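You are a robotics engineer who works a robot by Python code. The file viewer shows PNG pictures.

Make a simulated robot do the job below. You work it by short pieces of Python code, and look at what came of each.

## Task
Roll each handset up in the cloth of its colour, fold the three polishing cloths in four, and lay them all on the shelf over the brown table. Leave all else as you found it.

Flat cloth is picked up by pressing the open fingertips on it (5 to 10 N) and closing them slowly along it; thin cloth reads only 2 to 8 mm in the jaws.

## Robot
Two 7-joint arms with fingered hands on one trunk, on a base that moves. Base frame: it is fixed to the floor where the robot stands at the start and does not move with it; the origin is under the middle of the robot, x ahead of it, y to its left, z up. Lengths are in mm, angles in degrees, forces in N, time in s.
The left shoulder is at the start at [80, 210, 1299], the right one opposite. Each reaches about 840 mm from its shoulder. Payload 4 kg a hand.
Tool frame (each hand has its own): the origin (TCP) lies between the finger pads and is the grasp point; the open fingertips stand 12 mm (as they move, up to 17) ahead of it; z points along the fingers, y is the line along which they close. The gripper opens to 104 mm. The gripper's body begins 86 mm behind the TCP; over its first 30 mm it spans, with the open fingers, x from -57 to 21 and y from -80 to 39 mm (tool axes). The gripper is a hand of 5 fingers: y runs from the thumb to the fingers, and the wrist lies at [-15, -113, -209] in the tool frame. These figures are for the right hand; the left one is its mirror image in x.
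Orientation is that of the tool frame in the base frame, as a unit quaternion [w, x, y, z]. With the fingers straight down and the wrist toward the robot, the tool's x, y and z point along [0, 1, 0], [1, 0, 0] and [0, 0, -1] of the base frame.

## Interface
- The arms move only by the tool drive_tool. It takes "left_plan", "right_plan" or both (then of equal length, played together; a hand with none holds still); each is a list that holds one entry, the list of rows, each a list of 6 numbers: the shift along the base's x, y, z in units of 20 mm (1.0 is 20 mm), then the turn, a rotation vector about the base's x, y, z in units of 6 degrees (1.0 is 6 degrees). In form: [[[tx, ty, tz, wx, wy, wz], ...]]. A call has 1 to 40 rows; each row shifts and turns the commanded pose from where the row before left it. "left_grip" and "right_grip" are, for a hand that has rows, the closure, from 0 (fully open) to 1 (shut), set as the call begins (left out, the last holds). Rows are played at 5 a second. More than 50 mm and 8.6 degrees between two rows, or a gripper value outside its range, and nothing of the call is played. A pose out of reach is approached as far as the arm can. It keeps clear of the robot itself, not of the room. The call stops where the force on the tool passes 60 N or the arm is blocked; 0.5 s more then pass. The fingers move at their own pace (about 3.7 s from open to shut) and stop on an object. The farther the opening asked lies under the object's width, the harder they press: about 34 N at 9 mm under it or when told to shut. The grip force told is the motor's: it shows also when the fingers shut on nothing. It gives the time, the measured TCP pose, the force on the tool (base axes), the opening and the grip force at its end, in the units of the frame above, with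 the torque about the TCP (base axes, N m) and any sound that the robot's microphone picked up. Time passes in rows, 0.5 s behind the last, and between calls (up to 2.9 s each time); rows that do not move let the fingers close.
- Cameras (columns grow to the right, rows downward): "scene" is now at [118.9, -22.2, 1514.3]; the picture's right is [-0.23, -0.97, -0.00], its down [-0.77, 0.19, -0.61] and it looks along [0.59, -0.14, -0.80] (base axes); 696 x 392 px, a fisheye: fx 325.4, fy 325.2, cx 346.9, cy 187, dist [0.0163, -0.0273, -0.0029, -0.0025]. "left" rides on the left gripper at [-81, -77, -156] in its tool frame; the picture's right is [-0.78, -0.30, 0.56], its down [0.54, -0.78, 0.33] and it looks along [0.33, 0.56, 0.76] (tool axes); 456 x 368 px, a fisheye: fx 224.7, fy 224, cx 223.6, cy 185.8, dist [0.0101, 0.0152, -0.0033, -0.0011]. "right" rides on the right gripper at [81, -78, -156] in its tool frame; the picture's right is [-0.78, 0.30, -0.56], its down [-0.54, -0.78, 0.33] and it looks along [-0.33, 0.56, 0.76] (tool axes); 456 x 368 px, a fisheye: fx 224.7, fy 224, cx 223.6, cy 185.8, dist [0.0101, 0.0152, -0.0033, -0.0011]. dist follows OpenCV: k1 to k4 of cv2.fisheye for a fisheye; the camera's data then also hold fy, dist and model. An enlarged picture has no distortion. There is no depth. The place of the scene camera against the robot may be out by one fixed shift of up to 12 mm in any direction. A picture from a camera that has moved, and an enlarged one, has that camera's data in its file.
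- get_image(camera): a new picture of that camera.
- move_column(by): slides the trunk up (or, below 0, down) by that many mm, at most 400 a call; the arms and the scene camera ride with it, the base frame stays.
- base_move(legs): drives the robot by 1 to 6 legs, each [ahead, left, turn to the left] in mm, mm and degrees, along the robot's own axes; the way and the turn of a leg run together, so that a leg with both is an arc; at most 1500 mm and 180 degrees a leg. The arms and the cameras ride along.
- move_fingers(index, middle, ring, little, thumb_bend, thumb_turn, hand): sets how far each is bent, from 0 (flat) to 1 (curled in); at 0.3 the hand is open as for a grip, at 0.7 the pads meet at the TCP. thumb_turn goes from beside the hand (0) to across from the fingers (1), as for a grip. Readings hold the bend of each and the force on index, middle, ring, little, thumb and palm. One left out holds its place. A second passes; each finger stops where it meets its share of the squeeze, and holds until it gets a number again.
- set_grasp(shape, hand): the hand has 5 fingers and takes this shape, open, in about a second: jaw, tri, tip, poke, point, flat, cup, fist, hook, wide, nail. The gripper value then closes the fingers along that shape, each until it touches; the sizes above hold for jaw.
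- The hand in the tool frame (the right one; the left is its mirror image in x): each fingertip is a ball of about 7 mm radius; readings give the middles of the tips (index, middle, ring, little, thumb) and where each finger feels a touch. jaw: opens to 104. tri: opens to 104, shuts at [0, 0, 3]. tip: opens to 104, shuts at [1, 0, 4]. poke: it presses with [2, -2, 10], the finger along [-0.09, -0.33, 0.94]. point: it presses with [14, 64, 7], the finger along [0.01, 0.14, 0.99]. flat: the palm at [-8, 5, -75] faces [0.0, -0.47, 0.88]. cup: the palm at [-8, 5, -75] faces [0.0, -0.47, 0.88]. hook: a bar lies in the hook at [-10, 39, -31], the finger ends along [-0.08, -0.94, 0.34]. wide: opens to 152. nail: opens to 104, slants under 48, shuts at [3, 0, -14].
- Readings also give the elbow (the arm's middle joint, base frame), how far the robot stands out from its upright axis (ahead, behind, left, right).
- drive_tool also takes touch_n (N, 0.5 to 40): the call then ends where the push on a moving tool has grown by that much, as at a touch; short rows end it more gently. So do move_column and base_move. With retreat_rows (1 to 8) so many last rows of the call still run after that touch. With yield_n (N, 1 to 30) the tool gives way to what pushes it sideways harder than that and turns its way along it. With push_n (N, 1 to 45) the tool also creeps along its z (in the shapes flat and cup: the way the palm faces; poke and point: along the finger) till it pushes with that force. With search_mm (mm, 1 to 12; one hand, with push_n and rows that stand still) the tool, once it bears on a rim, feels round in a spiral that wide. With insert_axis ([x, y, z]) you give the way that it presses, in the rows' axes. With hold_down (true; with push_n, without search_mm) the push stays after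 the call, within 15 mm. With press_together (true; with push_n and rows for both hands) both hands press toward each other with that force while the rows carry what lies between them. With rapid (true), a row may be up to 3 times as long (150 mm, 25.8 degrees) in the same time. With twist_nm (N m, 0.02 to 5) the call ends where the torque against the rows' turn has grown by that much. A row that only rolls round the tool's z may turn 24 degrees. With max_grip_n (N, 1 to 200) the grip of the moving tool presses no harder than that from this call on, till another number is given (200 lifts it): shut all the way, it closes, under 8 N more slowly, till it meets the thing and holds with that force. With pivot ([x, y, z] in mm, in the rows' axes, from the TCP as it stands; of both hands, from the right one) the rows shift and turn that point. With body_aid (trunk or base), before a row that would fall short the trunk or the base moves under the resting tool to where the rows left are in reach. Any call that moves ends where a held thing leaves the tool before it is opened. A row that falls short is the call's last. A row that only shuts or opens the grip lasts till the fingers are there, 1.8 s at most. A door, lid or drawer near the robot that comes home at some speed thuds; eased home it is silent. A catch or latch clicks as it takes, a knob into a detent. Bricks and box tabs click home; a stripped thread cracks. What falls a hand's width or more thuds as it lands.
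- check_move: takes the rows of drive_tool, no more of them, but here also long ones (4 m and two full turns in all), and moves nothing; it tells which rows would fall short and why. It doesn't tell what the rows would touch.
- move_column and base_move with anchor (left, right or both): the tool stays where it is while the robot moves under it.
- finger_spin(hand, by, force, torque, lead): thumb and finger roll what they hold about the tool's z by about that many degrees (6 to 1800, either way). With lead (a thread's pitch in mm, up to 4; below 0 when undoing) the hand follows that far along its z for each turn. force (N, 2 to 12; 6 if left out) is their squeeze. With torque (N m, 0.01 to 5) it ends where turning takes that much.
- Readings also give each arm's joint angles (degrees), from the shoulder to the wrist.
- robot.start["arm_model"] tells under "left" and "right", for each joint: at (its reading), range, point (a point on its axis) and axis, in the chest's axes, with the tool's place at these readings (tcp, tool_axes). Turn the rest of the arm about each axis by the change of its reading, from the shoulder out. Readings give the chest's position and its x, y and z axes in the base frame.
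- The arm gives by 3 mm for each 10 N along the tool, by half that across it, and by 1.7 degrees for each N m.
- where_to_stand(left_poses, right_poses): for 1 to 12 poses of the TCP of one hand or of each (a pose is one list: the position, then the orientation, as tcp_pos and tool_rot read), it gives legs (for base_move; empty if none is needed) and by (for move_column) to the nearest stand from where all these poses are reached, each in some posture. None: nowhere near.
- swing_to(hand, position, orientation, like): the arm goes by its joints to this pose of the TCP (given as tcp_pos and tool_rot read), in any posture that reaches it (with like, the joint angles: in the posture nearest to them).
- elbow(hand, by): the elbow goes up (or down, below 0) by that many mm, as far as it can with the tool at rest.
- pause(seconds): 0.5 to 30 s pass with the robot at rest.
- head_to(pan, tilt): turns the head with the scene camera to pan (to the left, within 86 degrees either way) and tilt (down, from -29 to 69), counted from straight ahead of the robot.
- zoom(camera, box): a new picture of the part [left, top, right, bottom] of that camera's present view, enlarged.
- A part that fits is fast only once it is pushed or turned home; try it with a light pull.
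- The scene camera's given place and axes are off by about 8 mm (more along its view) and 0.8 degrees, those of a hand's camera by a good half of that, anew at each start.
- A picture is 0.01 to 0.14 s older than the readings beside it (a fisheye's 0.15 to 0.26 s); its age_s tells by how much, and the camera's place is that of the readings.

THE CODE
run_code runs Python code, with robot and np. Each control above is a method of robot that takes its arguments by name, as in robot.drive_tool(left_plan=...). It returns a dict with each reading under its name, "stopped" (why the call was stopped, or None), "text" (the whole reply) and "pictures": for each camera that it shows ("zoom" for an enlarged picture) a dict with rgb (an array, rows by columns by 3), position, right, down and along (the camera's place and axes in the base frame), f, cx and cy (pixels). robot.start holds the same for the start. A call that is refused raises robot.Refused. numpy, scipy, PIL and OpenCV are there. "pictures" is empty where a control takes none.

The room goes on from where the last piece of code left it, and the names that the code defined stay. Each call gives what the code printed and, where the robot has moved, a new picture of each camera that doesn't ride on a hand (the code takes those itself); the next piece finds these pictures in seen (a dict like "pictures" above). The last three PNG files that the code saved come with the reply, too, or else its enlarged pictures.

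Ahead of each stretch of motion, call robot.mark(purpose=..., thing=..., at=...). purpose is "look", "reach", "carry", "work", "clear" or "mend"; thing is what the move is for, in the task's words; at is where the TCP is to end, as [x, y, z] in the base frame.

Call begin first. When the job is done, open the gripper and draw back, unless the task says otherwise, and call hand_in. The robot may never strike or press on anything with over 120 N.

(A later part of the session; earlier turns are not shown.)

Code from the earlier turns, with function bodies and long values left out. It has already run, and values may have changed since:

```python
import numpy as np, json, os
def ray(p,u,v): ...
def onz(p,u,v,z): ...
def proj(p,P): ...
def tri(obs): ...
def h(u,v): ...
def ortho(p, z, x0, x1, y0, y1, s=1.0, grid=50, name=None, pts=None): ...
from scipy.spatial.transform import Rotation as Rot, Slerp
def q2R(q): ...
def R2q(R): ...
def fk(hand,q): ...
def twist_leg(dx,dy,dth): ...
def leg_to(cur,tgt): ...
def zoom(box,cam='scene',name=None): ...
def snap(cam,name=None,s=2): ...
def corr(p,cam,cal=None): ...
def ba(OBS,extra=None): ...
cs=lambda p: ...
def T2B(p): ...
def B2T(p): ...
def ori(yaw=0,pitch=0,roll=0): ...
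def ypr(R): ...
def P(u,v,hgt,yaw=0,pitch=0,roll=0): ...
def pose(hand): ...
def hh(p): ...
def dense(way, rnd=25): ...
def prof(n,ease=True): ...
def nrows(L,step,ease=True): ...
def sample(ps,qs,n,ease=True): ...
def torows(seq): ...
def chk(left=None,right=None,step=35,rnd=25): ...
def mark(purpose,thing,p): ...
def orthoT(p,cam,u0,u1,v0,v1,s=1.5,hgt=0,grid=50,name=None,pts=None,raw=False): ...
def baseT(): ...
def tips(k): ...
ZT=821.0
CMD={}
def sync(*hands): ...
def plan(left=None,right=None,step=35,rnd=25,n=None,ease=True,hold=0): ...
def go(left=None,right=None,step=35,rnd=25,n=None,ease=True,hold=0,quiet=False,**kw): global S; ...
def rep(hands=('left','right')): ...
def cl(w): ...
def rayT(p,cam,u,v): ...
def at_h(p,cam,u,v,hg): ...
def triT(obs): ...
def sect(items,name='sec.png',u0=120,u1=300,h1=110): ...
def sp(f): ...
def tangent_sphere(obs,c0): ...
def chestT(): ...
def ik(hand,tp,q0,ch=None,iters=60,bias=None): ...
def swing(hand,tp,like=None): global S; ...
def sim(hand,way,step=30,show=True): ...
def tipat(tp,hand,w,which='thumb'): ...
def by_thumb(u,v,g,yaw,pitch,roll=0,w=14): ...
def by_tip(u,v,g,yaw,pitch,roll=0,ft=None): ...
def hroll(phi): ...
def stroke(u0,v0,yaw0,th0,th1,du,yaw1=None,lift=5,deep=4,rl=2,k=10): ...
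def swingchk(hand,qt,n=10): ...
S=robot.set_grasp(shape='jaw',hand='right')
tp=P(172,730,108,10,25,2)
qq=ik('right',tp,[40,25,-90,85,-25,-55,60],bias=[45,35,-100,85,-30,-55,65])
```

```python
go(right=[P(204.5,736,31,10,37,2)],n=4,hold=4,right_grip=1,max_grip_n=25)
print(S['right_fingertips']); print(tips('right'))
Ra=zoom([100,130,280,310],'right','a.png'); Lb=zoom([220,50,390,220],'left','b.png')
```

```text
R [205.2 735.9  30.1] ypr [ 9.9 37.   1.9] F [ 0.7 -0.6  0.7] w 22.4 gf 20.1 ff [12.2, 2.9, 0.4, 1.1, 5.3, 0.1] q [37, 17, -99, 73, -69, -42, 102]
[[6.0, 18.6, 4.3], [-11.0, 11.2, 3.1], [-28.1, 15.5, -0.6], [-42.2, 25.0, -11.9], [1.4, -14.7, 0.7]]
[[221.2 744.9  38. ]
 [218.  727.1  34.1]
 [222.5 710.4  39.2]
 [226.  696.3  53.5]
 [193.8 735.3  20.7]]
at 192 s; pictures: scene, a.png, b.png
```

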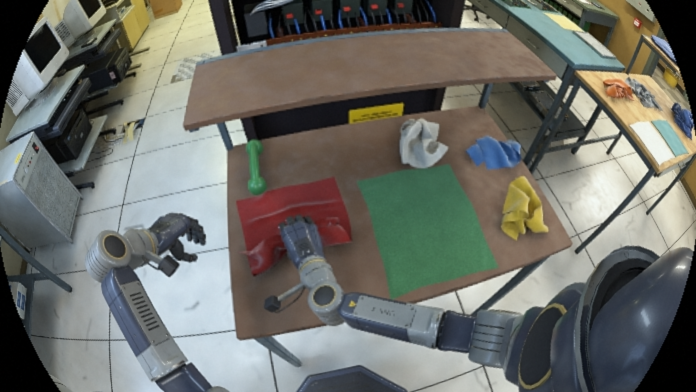

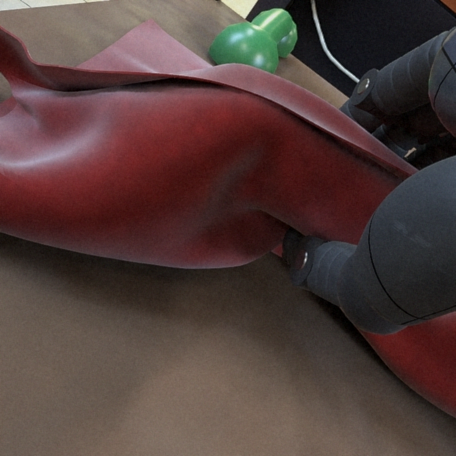

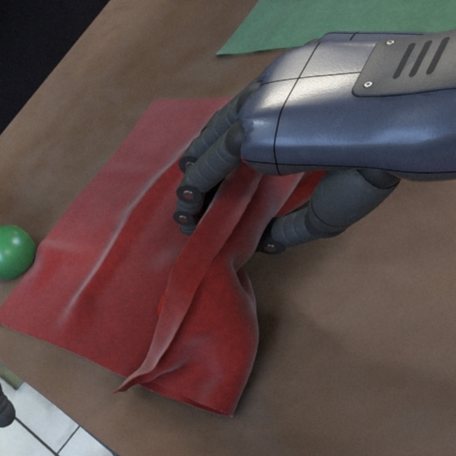

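```python
mark('work','red handset in its cloth',P(165,736,30))
def stroke2(c0,off,yaw0,yaw1,th0,th1,du,lift,hfun,rl=2,k=8):
    out=[]
    for f in np.linspace(0,1,k+1)[1:]:
        phi=f*(th0-th1); R=ori(yaw0+(yaw1-yaw0)*f,th0-phi,rl)
        c=np.array([c0[0]+du*f,c0[1],ZT+c0[2]+hfun(phi)-hfun(0)+lift*min(1,f*3)])
        out.append((c+R.apply(off),R))
    return out
W=stroke2([201,735.3,40],[0,-2.6,10.5],10,4,37,-48,-25,3,hroll)
chk(right=W,rnd=5)
go(right=W[:4],step=30,rnd=5)
print(S['right_fingertips'])
Lb=zoom([220,50,390,220],'left','b.png'); Ra=zoom([80,110,290,320],'right','a.png')
```

```text
every row is in reach
right fingertips at the last pose, as now bent (base frame): [[1237.0, -108.0, 834.0], [1219.0, -104.0, 840.0], [1202.0, -108.0, 839.0], [1188.0, -124.0, 839.0], [1231.0, -89.0, 860.0]]
R [185.1 735.6  38.4] ypr [ 7.2 -5.5  2.2] F [ 1.2 -3.3 -0.1] w 20.9 gf 24.6 ff [18.3, 4.9, 1.6, 2.1, 8.6, 0.1] q [14, 36, -75, 78, 11, -68, 56]
[[6.3, 18.5, 3.1], [-11.0, 11.2, 3.1], [-27.1, 13.8, -1.3], [-43.5, 24.9, -12.0], [2.6, -13.3, 0.4]]
at 194 s; pictures: scene, b.png, a.png
```

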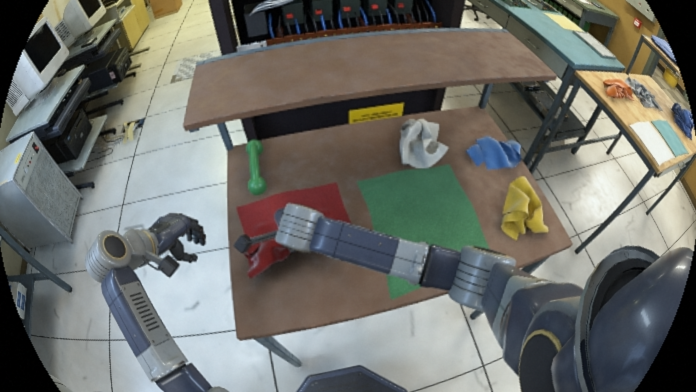

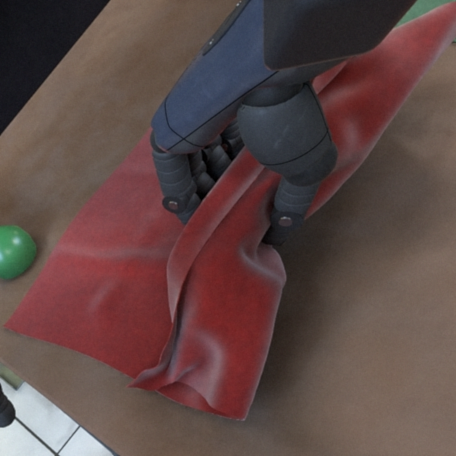

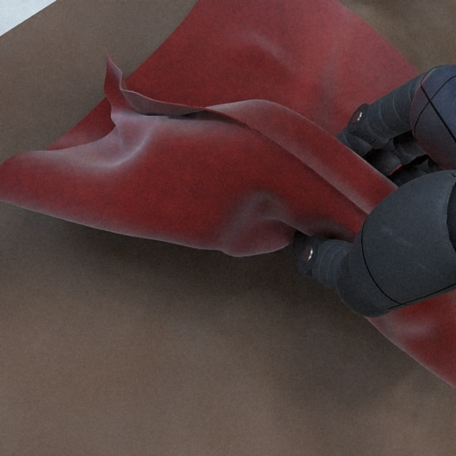

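```python
go(right=W[4:],step=30,rnd=5)
print(S['right_fingertips']); print(tips('right'))
Lb=zoom([220,50,390,220],'left','b.png'); Ra=zoom([80,110,290,320],'right','a.png'); C4=zoom([225,175,375,325],name='c.png')
```

```text
R [167.3 735.   29.6] ypr [  3.9 -47.9   1.9] F [-2.3  0.7 -1.4] w 20.9 gf 25.2 ff [18.6, 5.0, 1.6, 2.1, 9.1, 0.0] q [-11, 56, -55, 31, 51, -84, 32]
[[6.3, 18.5, 3.1], [-11.0, 11.2, 3.1], [-27.1, 13.8, -1.3], [-43.5, 24.9, -12.0], [2.6, -13.3, 0.4]]
[[177.1 742.1  13.9]
 [173.  724.5  19. ]
 [178.7 708.6  19.6]
 [194.8 692.9  18.2]
 [158.  737.   39.3]]
at 197 s; pictures: scene, b.png, a.png, c.png
```

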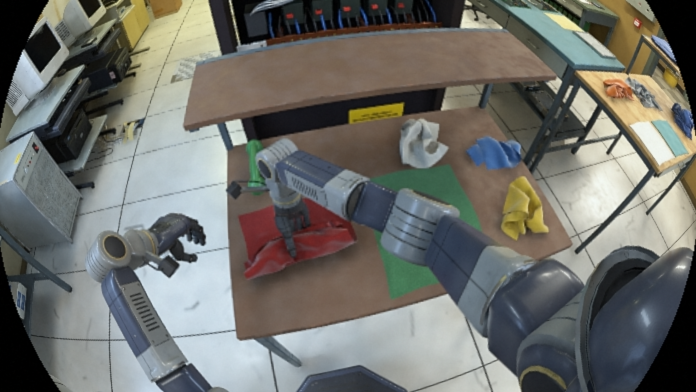

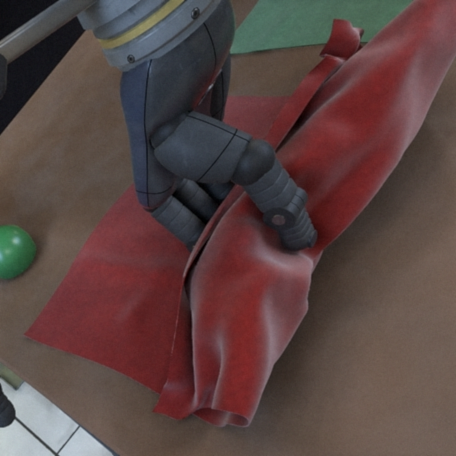

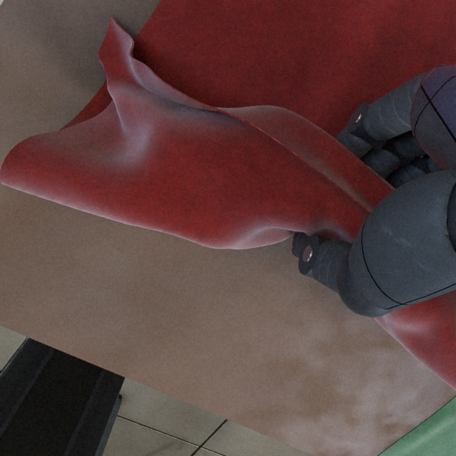

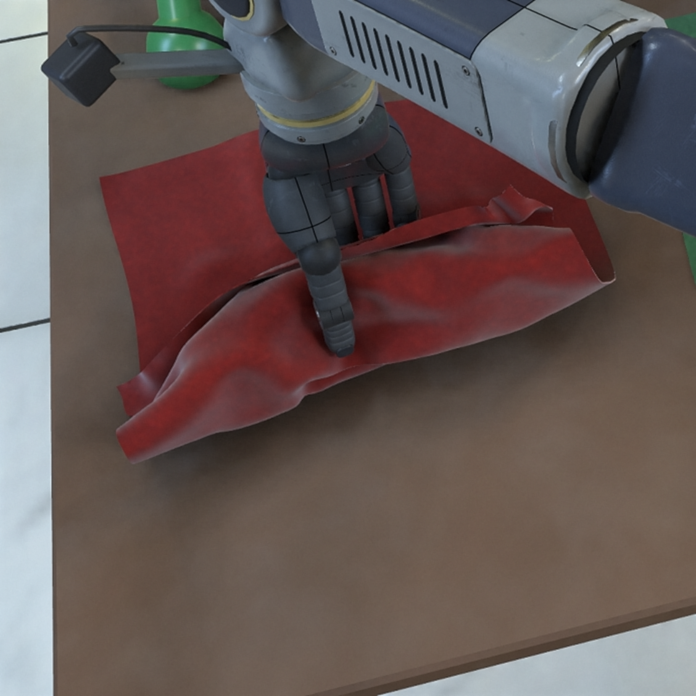

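```python
mark('clear','red handset in its cloth',P(190,680,115))
go(right=[P(168,735,25,4,-48,2),P(188,735,38,4,-44,2)],n=6,ease=False,rnd=3,right_grip=cl(56))
print(tips('right'))
go(right=[P(205,735,62,4,-35,2),P(190,700,110,8,-12,4),P(110,640,110,14,0,8)],step=38,rnd=15)
Lb=zoom([220,50,400,230],'left','b.png'); Ra=zoom([60,80,280,300],'right','a.png'); C4=zoom([225,175,375,325],name='c.png')
```

```text
R [189.2 735.6  37.9] ypr [  4.1 -43.9   1.9] F [-2.5  1.8  3.7] w 61.2 gf 0.2 ff [0.1, 0.0, 0.9, 0.0, 0.0, 0.0] q [-11, 57, -55, 31, 50, -82, 32]
[[213.6 743.1   8.2]
 [216.7 726.6   7.3]
 [216.5 710.3  12. ]
 [226.2 695.4  19.8]
 [161.3 733.7  60.7]]
R [110.7 640.  109.9] ypr [13.9 -0.   8.1] F [-0.1  0.7 -0.2] w 56.2 gf 0.1 ff [0.1, 0.0, 0.0, 0.0, 0.0, 0.1] q [70, 25, -104, 112, 14, -68, 31]
at 201 s; pictures: scene, b.png, a.png, c.png
```

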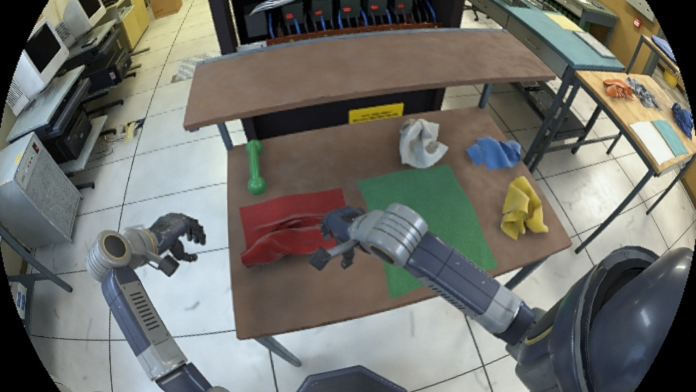

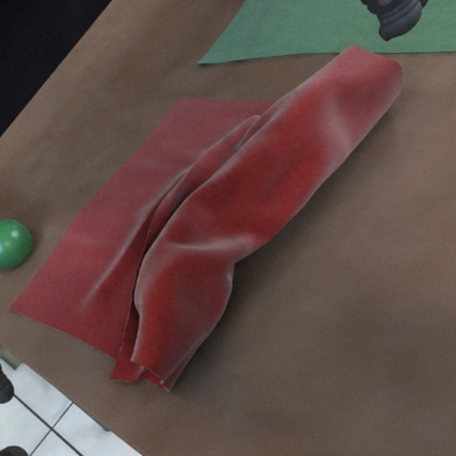

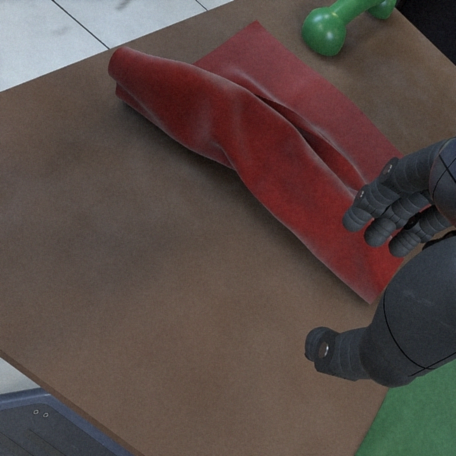

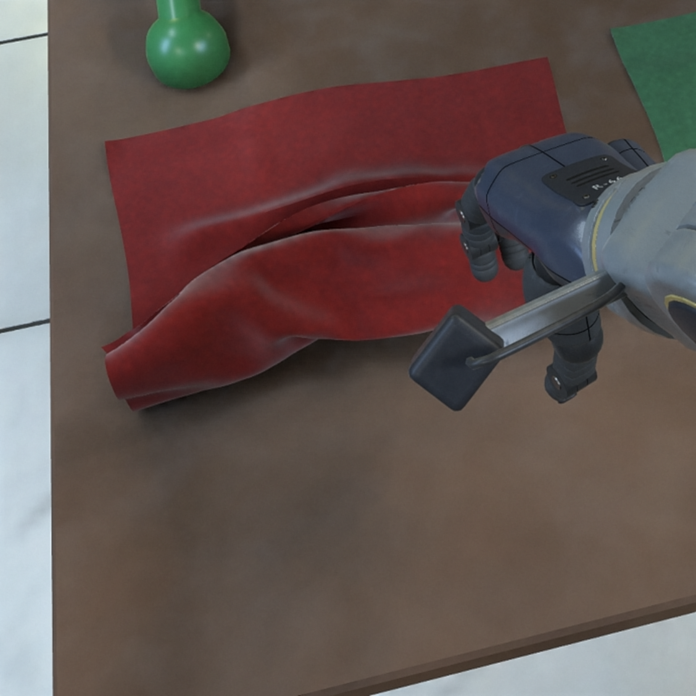

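```python
orthoT(C4,'scene',80,400,560,920,s=2.3,hgt=25,name='o0.png')
orthoT(Lb,'left',80,400,560,920,s=2.3,hgt=25,name='o1.png')
sect([((C4,'scene',215,392),'red'),((C4,'scene',205,275),'red'),
      ((Ra,'right',190,150),'blue'),((Ra,'right',215,73),'blue'),
      ((Lb,'left',228,305),'green'),((Lb,'left',136,290),'green')],u0=130,u1=310)
```

```text
scene red [146.5 810.2  30. ]
scene red [217.3 810.3  30. ]
right blue [148.5 777.9  30. ]
right blue [221.3 820.3  30. ]
left green [154.8 792.7  30. ]
left green [217.8 808.   30. ]
at 201 s; pictures: o0.png, o1.png, sec.png
```

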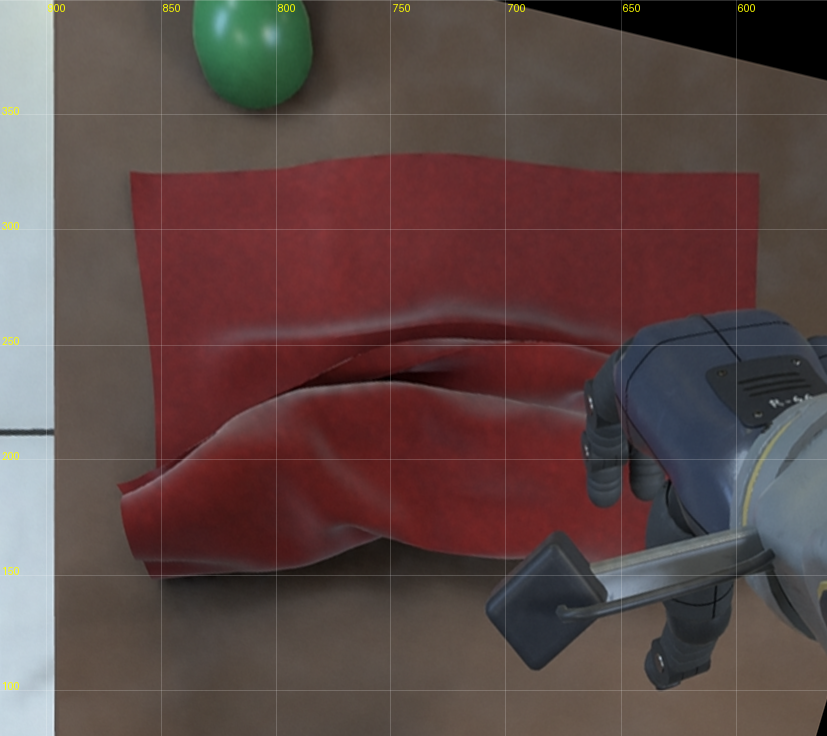

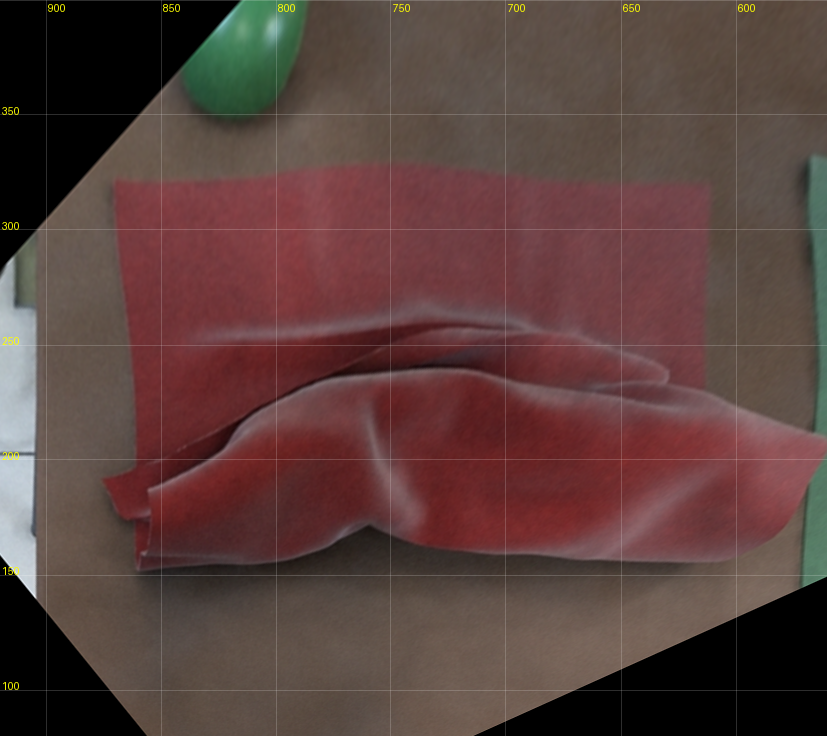

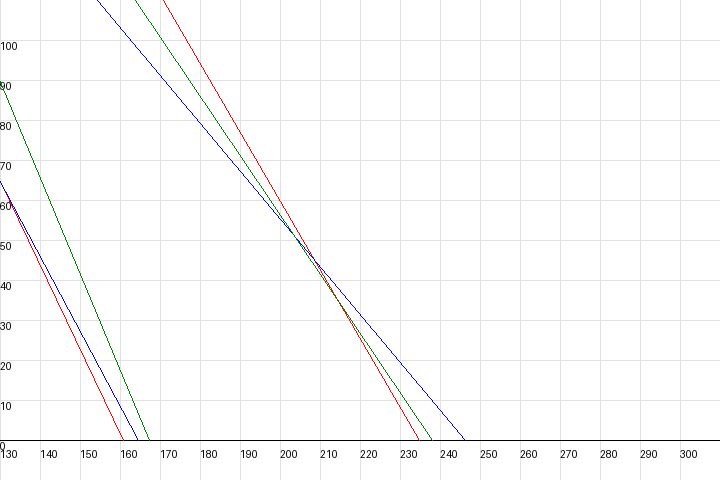

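```python
def TB(u,v,g,yaw,pitch,roll):
    R=ori(yaw,pitch,roll); return (np.array([u,v,ZT+g])-R.apply([0,-59,2]),R)
TL=lambda u,g,v=803:TB(u,v,g,-8,15,-15)
TR=lambda u,g,v=655:TB(u,v,g,8,15,15)
path=[(158,10),(166,20),(176,33),(197,50),(222,60)]
mark('reach','red handset in its cloth',TR(140,10))
wl=[TL(120,85,830),TL(132,40),TL(140,10.5)]; wr=[TR(120,80,635),TR(132,40),TR(140,10.5)]
chk(left=wl+[TL(*p) for p in path],right=wr+[TR(*p) for p in path]); sim('left',wl+[TL(*p) for p in path]); sim('right',wr+[TR(*p) for p in path])
go(left=wl,right=wr,left_grip=0,right_grip=0,n=15,rnd=15)
print(tips('left')[[0,4]],tips('right')[[0,4]])
L6=snap('left','L6.png'); R6=snap('right','R6.png')
```

```text
every row is in reach
left fingertips at the last pose, as now bent (base frame): [[1274.0, -228.0, 902.0], [1290.0, -232.0, 898.0], [1307.0, -235.0, 898.0], [1324.0, -239.0, 906.0], [1287.0, -194.0, 892.0]]
right fingertips at the last pose, as now bent (base frame): [[1161.0, -240.0, 905.0], [1145.0, -242.0, 900.0], [1128.0, -244.0, 900.0], [1111.0, -245.0, 908.0], [1149.0, -172.0, 886.0]]
end [-33.  17.  35.  80.  18. -45. -16.   0.] min [-40.  -5.  30.  80.  18. -84. -45.   0.] max [-20.  17.  44. 104.  28. -35.  -2.   0.] elbow [-170.   878.1  201.5]
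end [ 37.  31. -75.  78.  15. -35.  36.   0.] min [  37.   16. -108.   78.    6.  -68.   29.    0.] max [ 78.  31. -75. 112.  15. -30.  36.   0.] elbow [-117.8  399.2  234.5]
L [194.2 794.4  29.2] ypr [ -8.   14.8 -14.9] F [ 1.4  0.5 -0.7] w 96.5 gf 0.0 ff [0.1, 0.0, 0.1, 0.0, 0.0, 0.0] q [-37, -2, 27, 88, 20, -34, -5]
R [196.3 661.6  27.1] ypr [ 7.9 14.9 14.9] F [-1.2 -2.2  2.3] w 97.3 gf 0.1 ff [0.0, 0.1, 0.0, 0.0, 0.1, 0.1] q [69, 16, -100, 86, 5, -30, 31]
[[249.7 779.6  42.9]
 [138.5 801.2  12.4]] [[251.8 676.5  40.1]
 [139.1 654.4  10.4]]
at 205 s; pictures: scene, L6.png, R6.png
```

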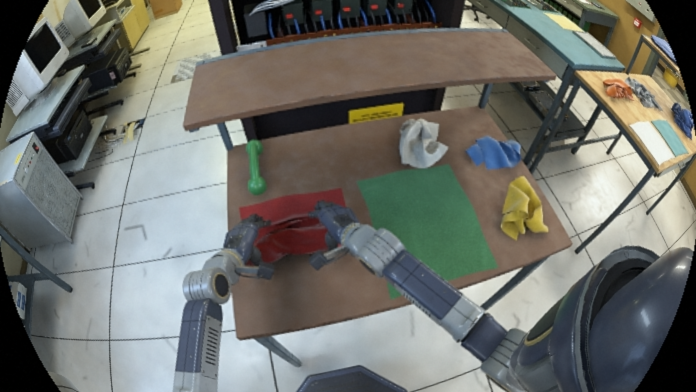

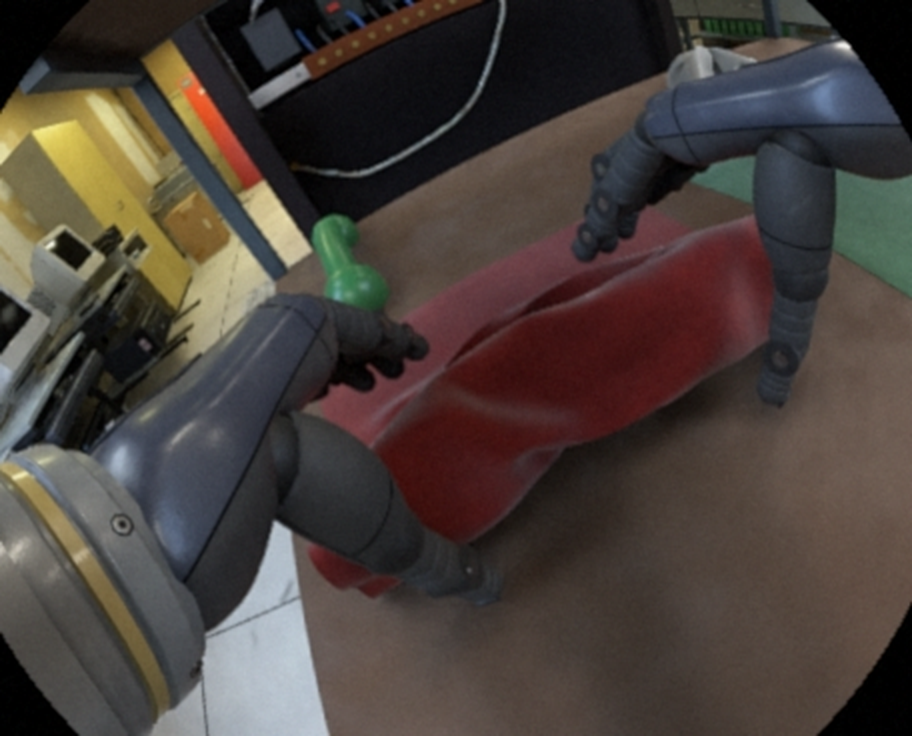

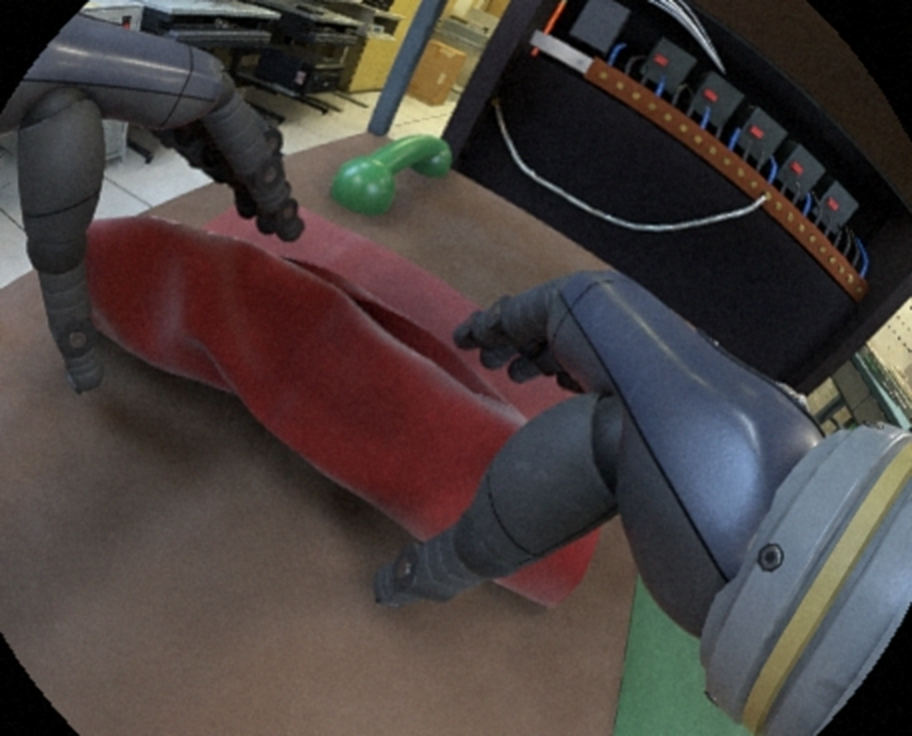

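```python
sync()
mark('work','red handset in its cloth',TR(222,60))
TL=lambda u,g,v=803,p=20:TB(u,v,g,-8,p,-15)
TR=lambda u,g,v=655,p=20:TB(u,v,g,8,p,15)
go(left=[TL(*p) for p in [(159,9.5),(167,19),(177,32)]],right=[TR(*p) for p in [(161,9.5),(169,19),(179,32)]],step=9,rnd=4)
L6=snap('left','L6.png'); R6=snap('right','R6.png')
```

```text
L [231.4 796.6  54.3] ypr [ -7.8  20.1 -15.2] F [0.5 1.1 0.2] w 96.5 gf 0.0 ff [0.1, 0.0, 0.0, 0.0, 0.0, 0.0] q [-34, 2, 29, 86, 25, -33, -14]
R [233.8 661.9  54.4] ypr [ 8.  19.9 15. ] F [-0.9 -1.6 -0.1] w 97.3 gf 0.1 ff [0.1, 0.0, 0.0, 0.0, 0.0, 0.0] q [56, 18, -87, 84, 5, -27, 33]
at 207 s; pictures: scene, L6.png, R6.png
```

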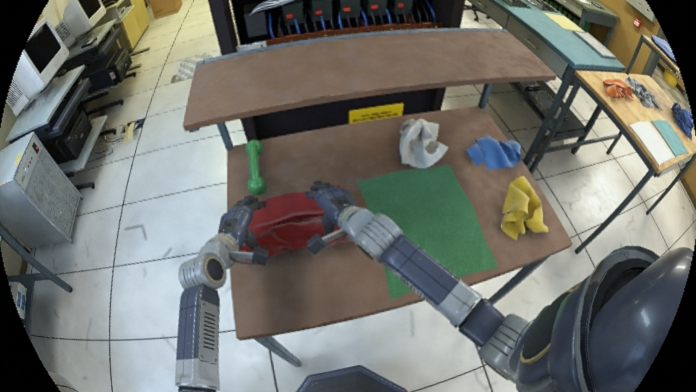

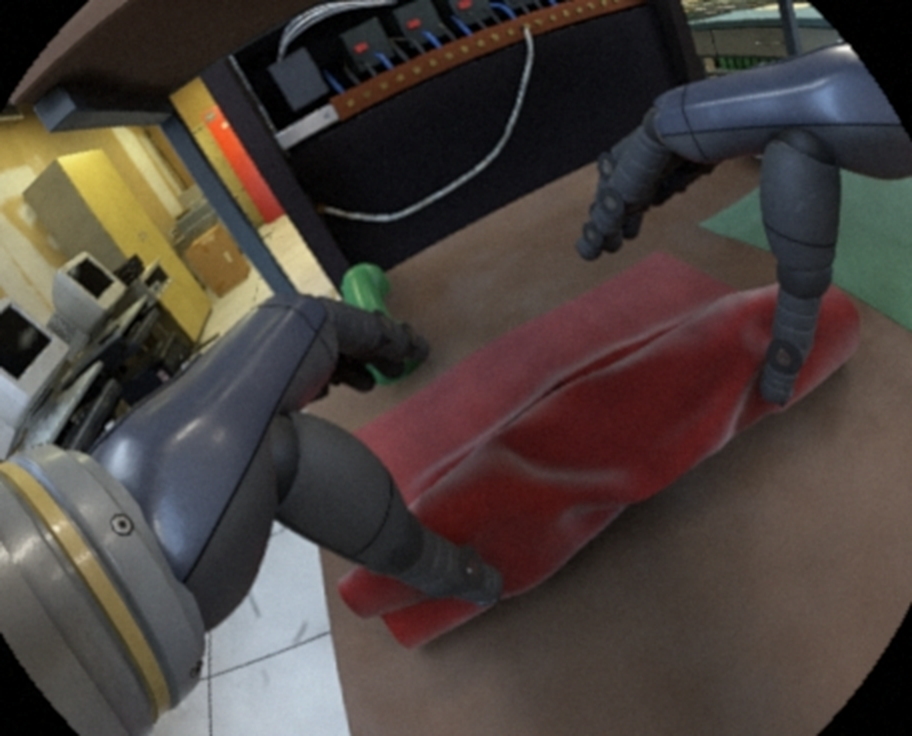

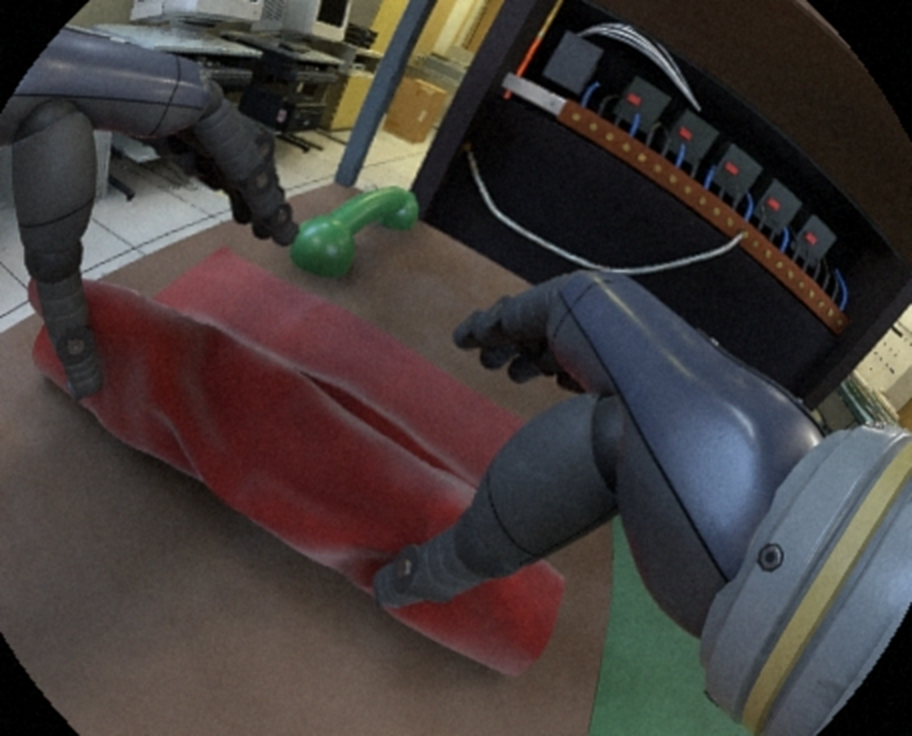

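```python
go(left=[TL(*p) for p in [(190,42),(204,50),(228,58)]],right=[TR(*p) for p in [(192,42),(206,50),(230,58)]],step=9,rnd=4,touch_n=10)
L6=snap('left','L6.png'); R6=snap('right','R6.png'); C4=zoom([225,165,375,315],name='c.png')
```

```text
L [282.1 796.5  80. ] ypr [ -7.8  20.1 -15.2] F [ 0.4 -0.8 -0.7] w 96.5 gf 0.0 ff [0.0, 0.1, 0.0, 0.0, 0.0, 0.0] q [-34, 14, 35, 80, 23, -39, -20]
R [284.5 662.   80.6] ypr [ 8.  19.9 15. ] F [-0.9 -0.1  0.7] w 97.3 gf 0.1 ff [0.1, 0.1, 0.1, 0.0, 0.0, 0.0] q [39, 29, -76, 79, 10, -30, 38]
at 213 s; pictures: scene, L6.png, R6.png, c.png
```

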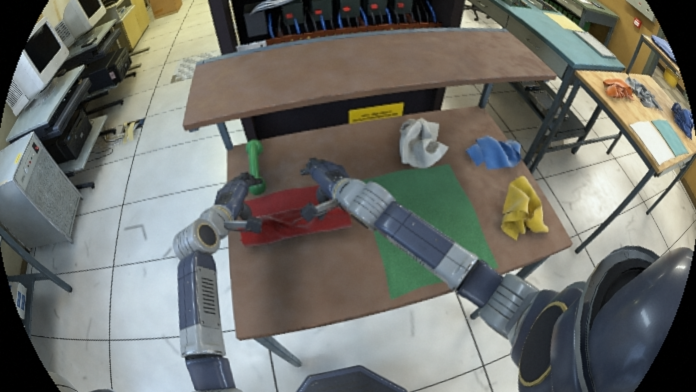

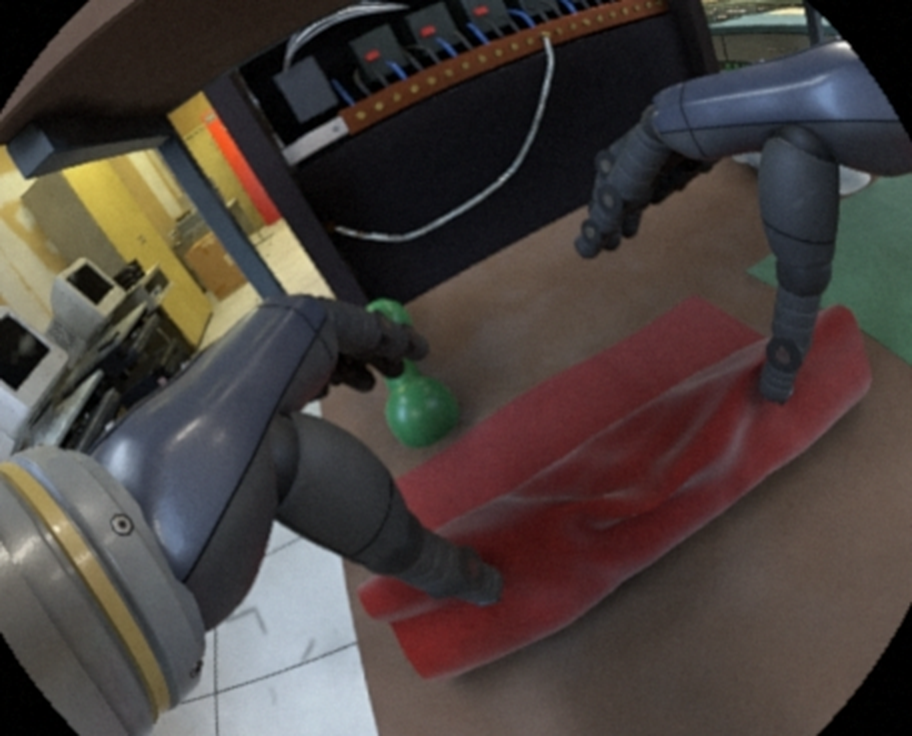

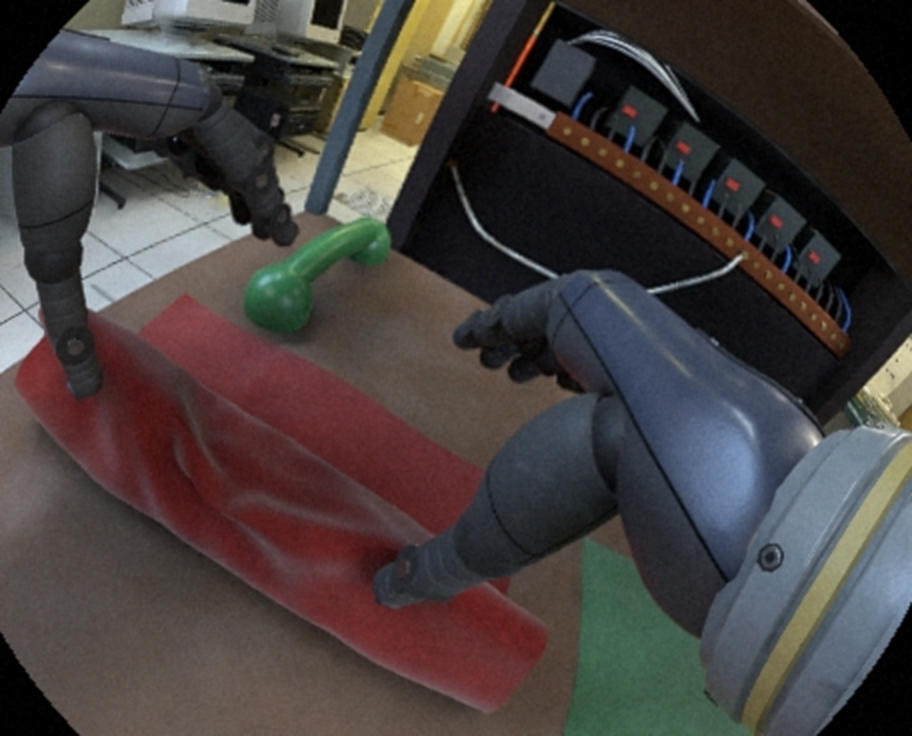

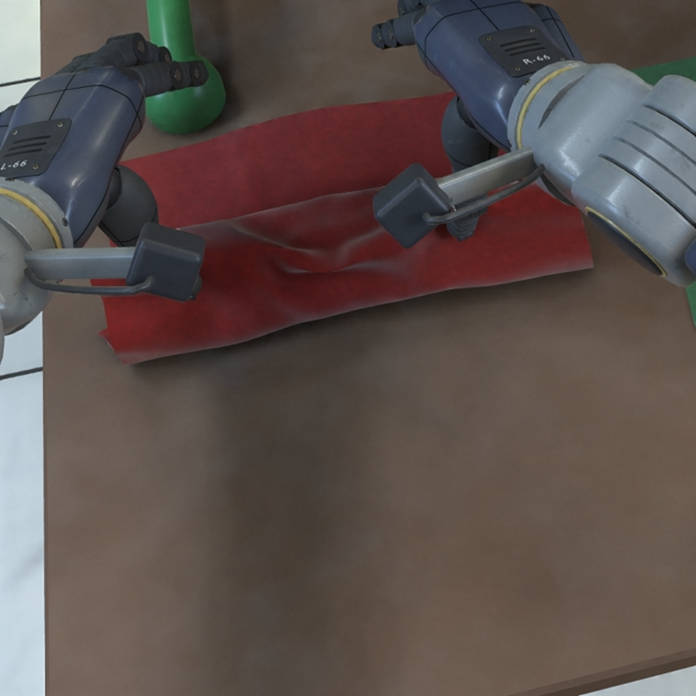

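```python
go(left=[TL(245,58),TL(258,55)],right=[TR(247,58),TR(260,55)],step=9,rnd=4,touch_n=10)
L6=snap('left','L6.png')
go(left=[TL(250,80),TL(200,85),TL(175,60)],right=[TR(252,80),TR(202,85),TR(177,60)],step=25,rnd=12)
L7=snap('left','L7.png'); R7=snap('right','R7.png')
```

```text
L [312.4 795.8  77.1] ypr [ -7.8  20.1 -15.2] F [ 0.1 -0.3 -0.9] w 96.5 gf 0.0 ff [0.0, 0.1, 0.0, 0.1, 0.0, 0.0] q [-30, 20, 34, 73, 23, -39, -25]
R [314.9 662.4  77.3] ypr [ 8.  19.9 15. ] F [-1.2 -0.9  2.4] w 94.2 gf 0.1 ff [0.1, 0.0, 0.0, 0.0, 0.0, 0.0] q [33, 34, -73, 71, 13, -27, 40]
L [229.4 797.   82.7] ypr [ -7.8  20.1 -15.2] F [ 0.5  0.  -0.9] w 96.5 gf 0.1 ff [0.1, 0.1, 0.0, 0.0, 0.1, 0.1] q [-38, 2, 32, 91, 22, -38, -10]
R [231.5 662.5  82.2] ypr [ 7.9 20.1 15.2] F [ 1.3 -0.4  3. ] w 103.4 gf 0.1 ff [0.1, 0.0, 0.1, 0.0, 0.1, 0.1] q [57, 20, -88, 89, 5, -32, 33]
at 221 s; pictures: scene, L6.png, L7.png, R7.png
```

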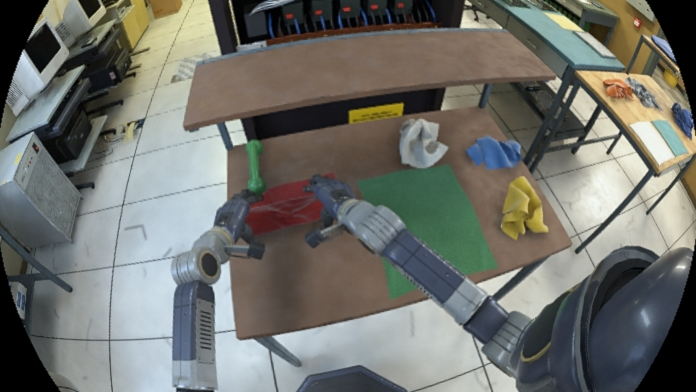

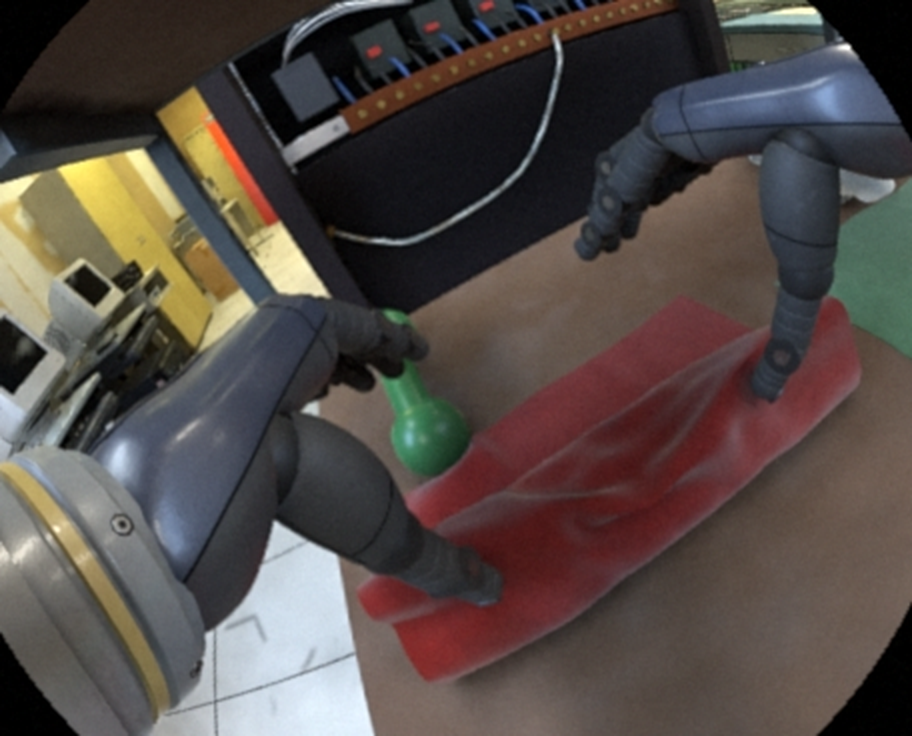

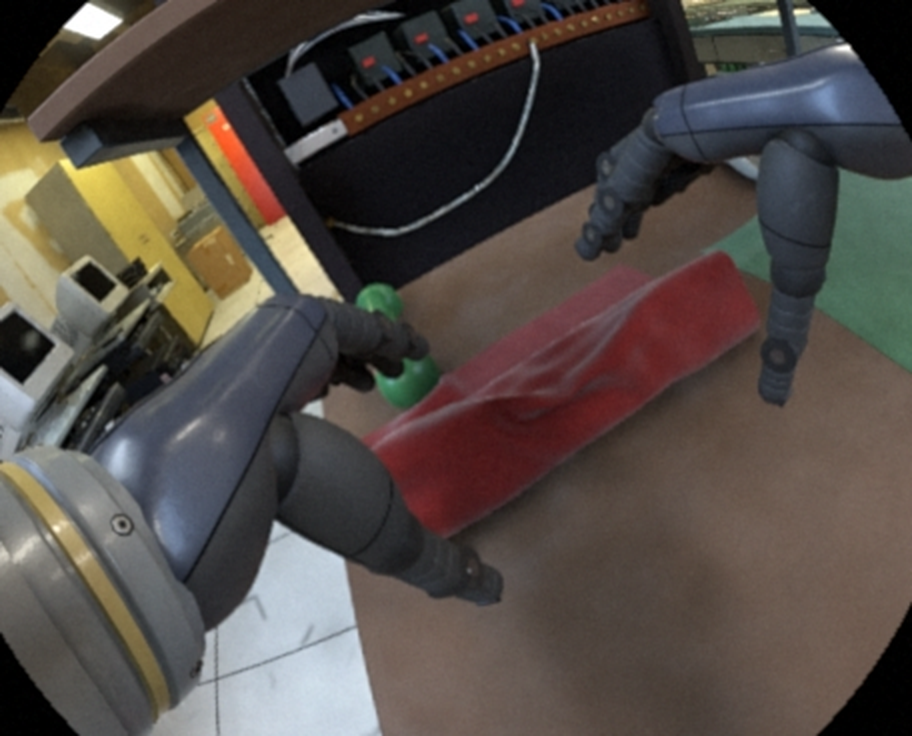

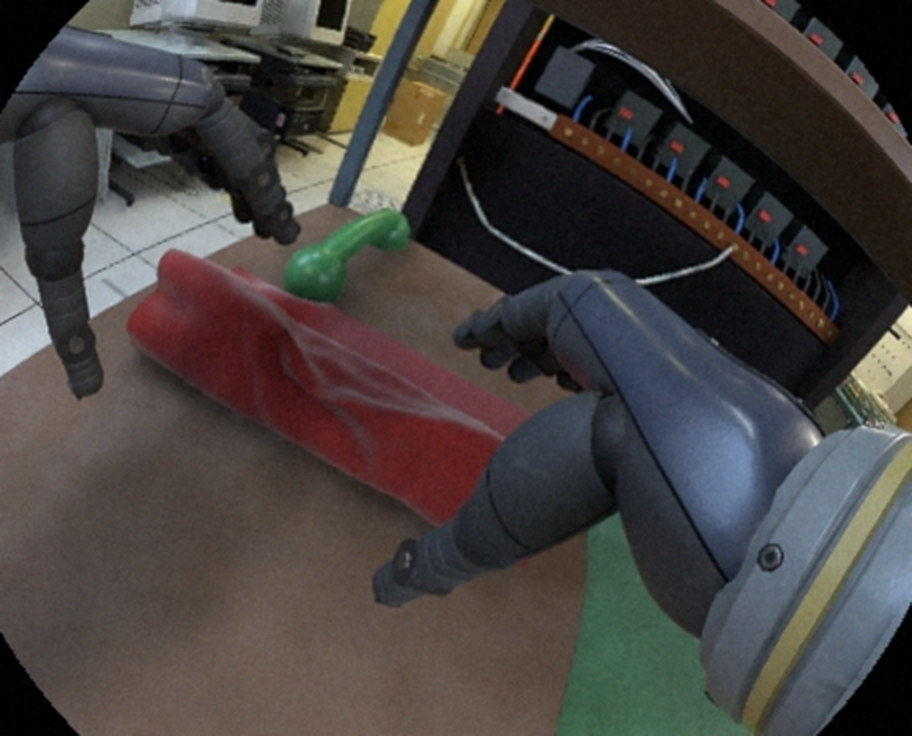

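```python
C4=zoom([225,150,375,300],name='c.png')
orthoT(C4,'scene',160,440,560,920,s=2.3,hgt=0,name='o0.png')
sect([((C4,'scene',340,372),'red'),((C4,'scene',340,248),'red'),
      ((R7,'right',*h(300,445)),'blue'),((R7,'right',*h(390,369)),'blue'),
      ((L7,'left',*h(590,440)),'green'),((L7,'left',*h(545,345)),'green')],u0=200,u1=380)
```

```text
scene red [213.2 731.9  30. ]
scene red [294.6 720.9  30. ]
right blue [231.6 724.4  30. ]
right blue [321.1 710.5  30. ]
left green [233.9 733.4  30. ]
left green [322.6 714.3  30. ]
at 223 s; pictures: c.png, o0.png, sec.png
```

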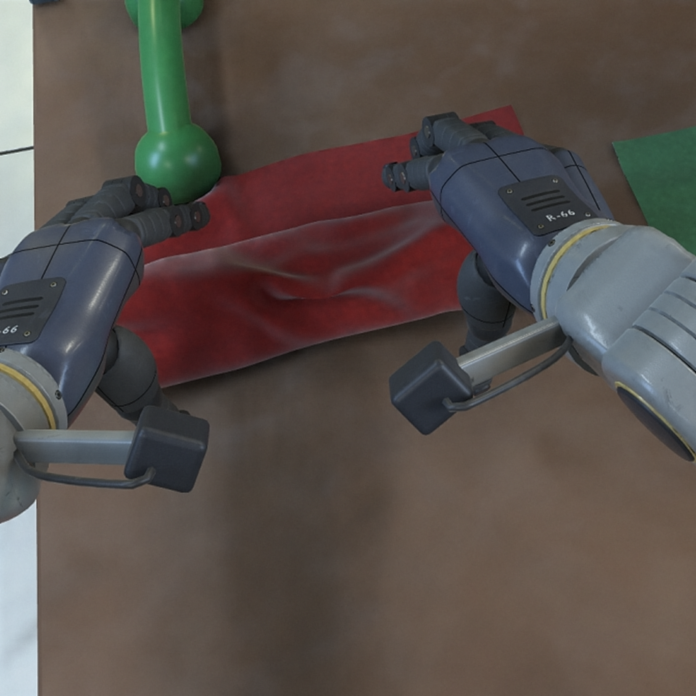

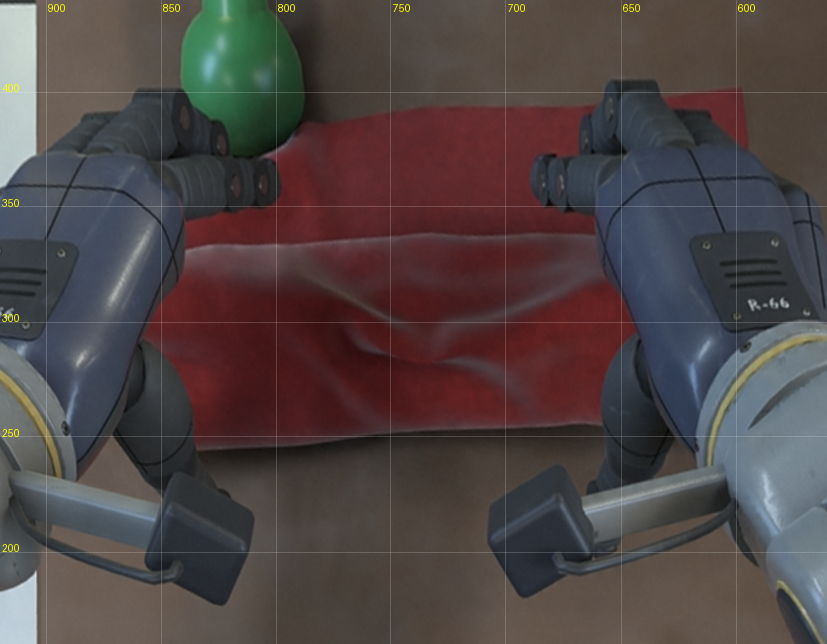

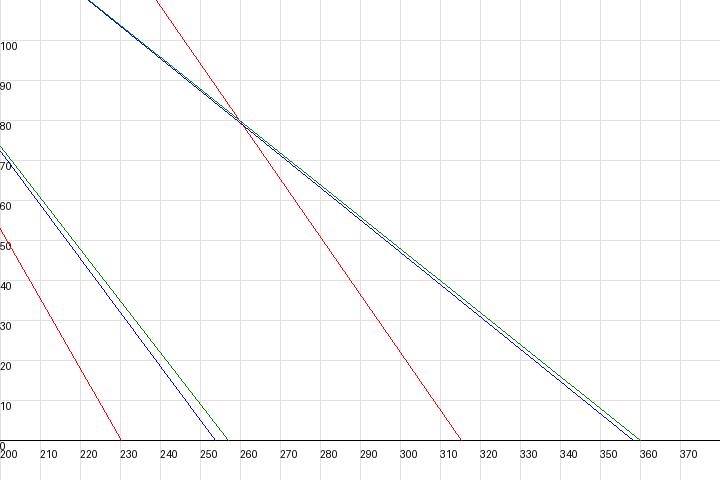

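```python
mark('work','red handset in its cloth',TR(185,10))
def FB(u,v,g,yaw,pitch,roll,sg):
    R=ori(yaw,pitch,roll); return (np.array([u,v,ZT+g])-R.apply([-3*sg,59,3.5]),R)
FL=lambda u,g,v=797:FB(u,v,g,-12,3,-7,-1)
FR=lambda u,g,v=660:FB(u,v,g,12,3,7,1)
wl=[FL(322,85),FL(324,40),FL(320,19),FL(300,18),FL(250,18)]; wr=[FR(326,85),FR(330,40),FR(326,19),FR(306,18),FR(250,18)]
chk(left=wl,right=wr)
go(left=wl[:3],right=wr[:3],step=25,rnd=10)
print(tips('left'),tips('right'))
go(left=wl[3:],right=wr[3:],step=16,rnd=3)
L7=snap('left','L7.png'); R7=snap('right','R7.png')
```

```text
every row is in reach
left fingertips at the last pose, as now bent (base frame): [[1280.0, -183.0, 841.0], [1296.0, -187.0, 838.0], [1313.0, -192.0, 840.0], [1330.0, -193.0, 857.0], [1316.0, -71.0, 835.0]]
right fingertips at the last pose, as now bent (base frame): [[1159.0, -175.0, 841.0], [1142.0, -179.0, 838.0], [1126.0, -182.0, 840.0], [1108.0, -182.0, 857.0], [1135.0, -61.0, 835.0]]
L [261.9 807.4  20.2] ypr [-12.    3.3  -7.1] F [ 1.6 -0.6 -0.6] w 96.5 gf 0.1 ff [0.0, 0.1, 0.0, 0.1, 0.0, 0.1] q [-32, 20, 35, 72, 6, -51, -16]
R [267.6 650.5  19.7] ypr [12.   3.   7.4] F [-1.   0.4  2.5] w 103.4 gf 0.1 ff [0.1, 0.1, 0.0, 0.0, 0.0, 0.0] q [30, 37, -76, 69, 22, -42, 33]
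[[317.9 788.7  21.2]
 [323.2 805.5  17.9]
 [325.3 821.8  20.1]
 [325.5 840.2  36.3]
 [204.6 818.9  15. ]] [[324.6 668.8  20.7]
 [327.9 652.3  17.6]
 [331.8 635.8  19.2]
 [331.9 618.6  36.2]
 [210.  639.1  14.4]]
L [191.3 807.6  19.6] ypr [-12.    3.3  -7.1] F [ 1.8 -0.2 -0.3] w 96.5 gf 0.0 ff [0.1, 0.1, 0.0, 0.0, 0.0, 0.0] q [-40, 5, 33, 87, 8, -52, -6]
R [192.7 651.1  19.4] ypr [12.   3.1  7.4] F [2.3 0.4 1.8] w 103.4 gf 0.0 ff [0.1, 0.0, 0.0, 0.0, 0.0, 0.1] q [48, 25, -87, 85, 11, -48, 33]
at 228 s; pictures: scene, L7.png, R7.png
```

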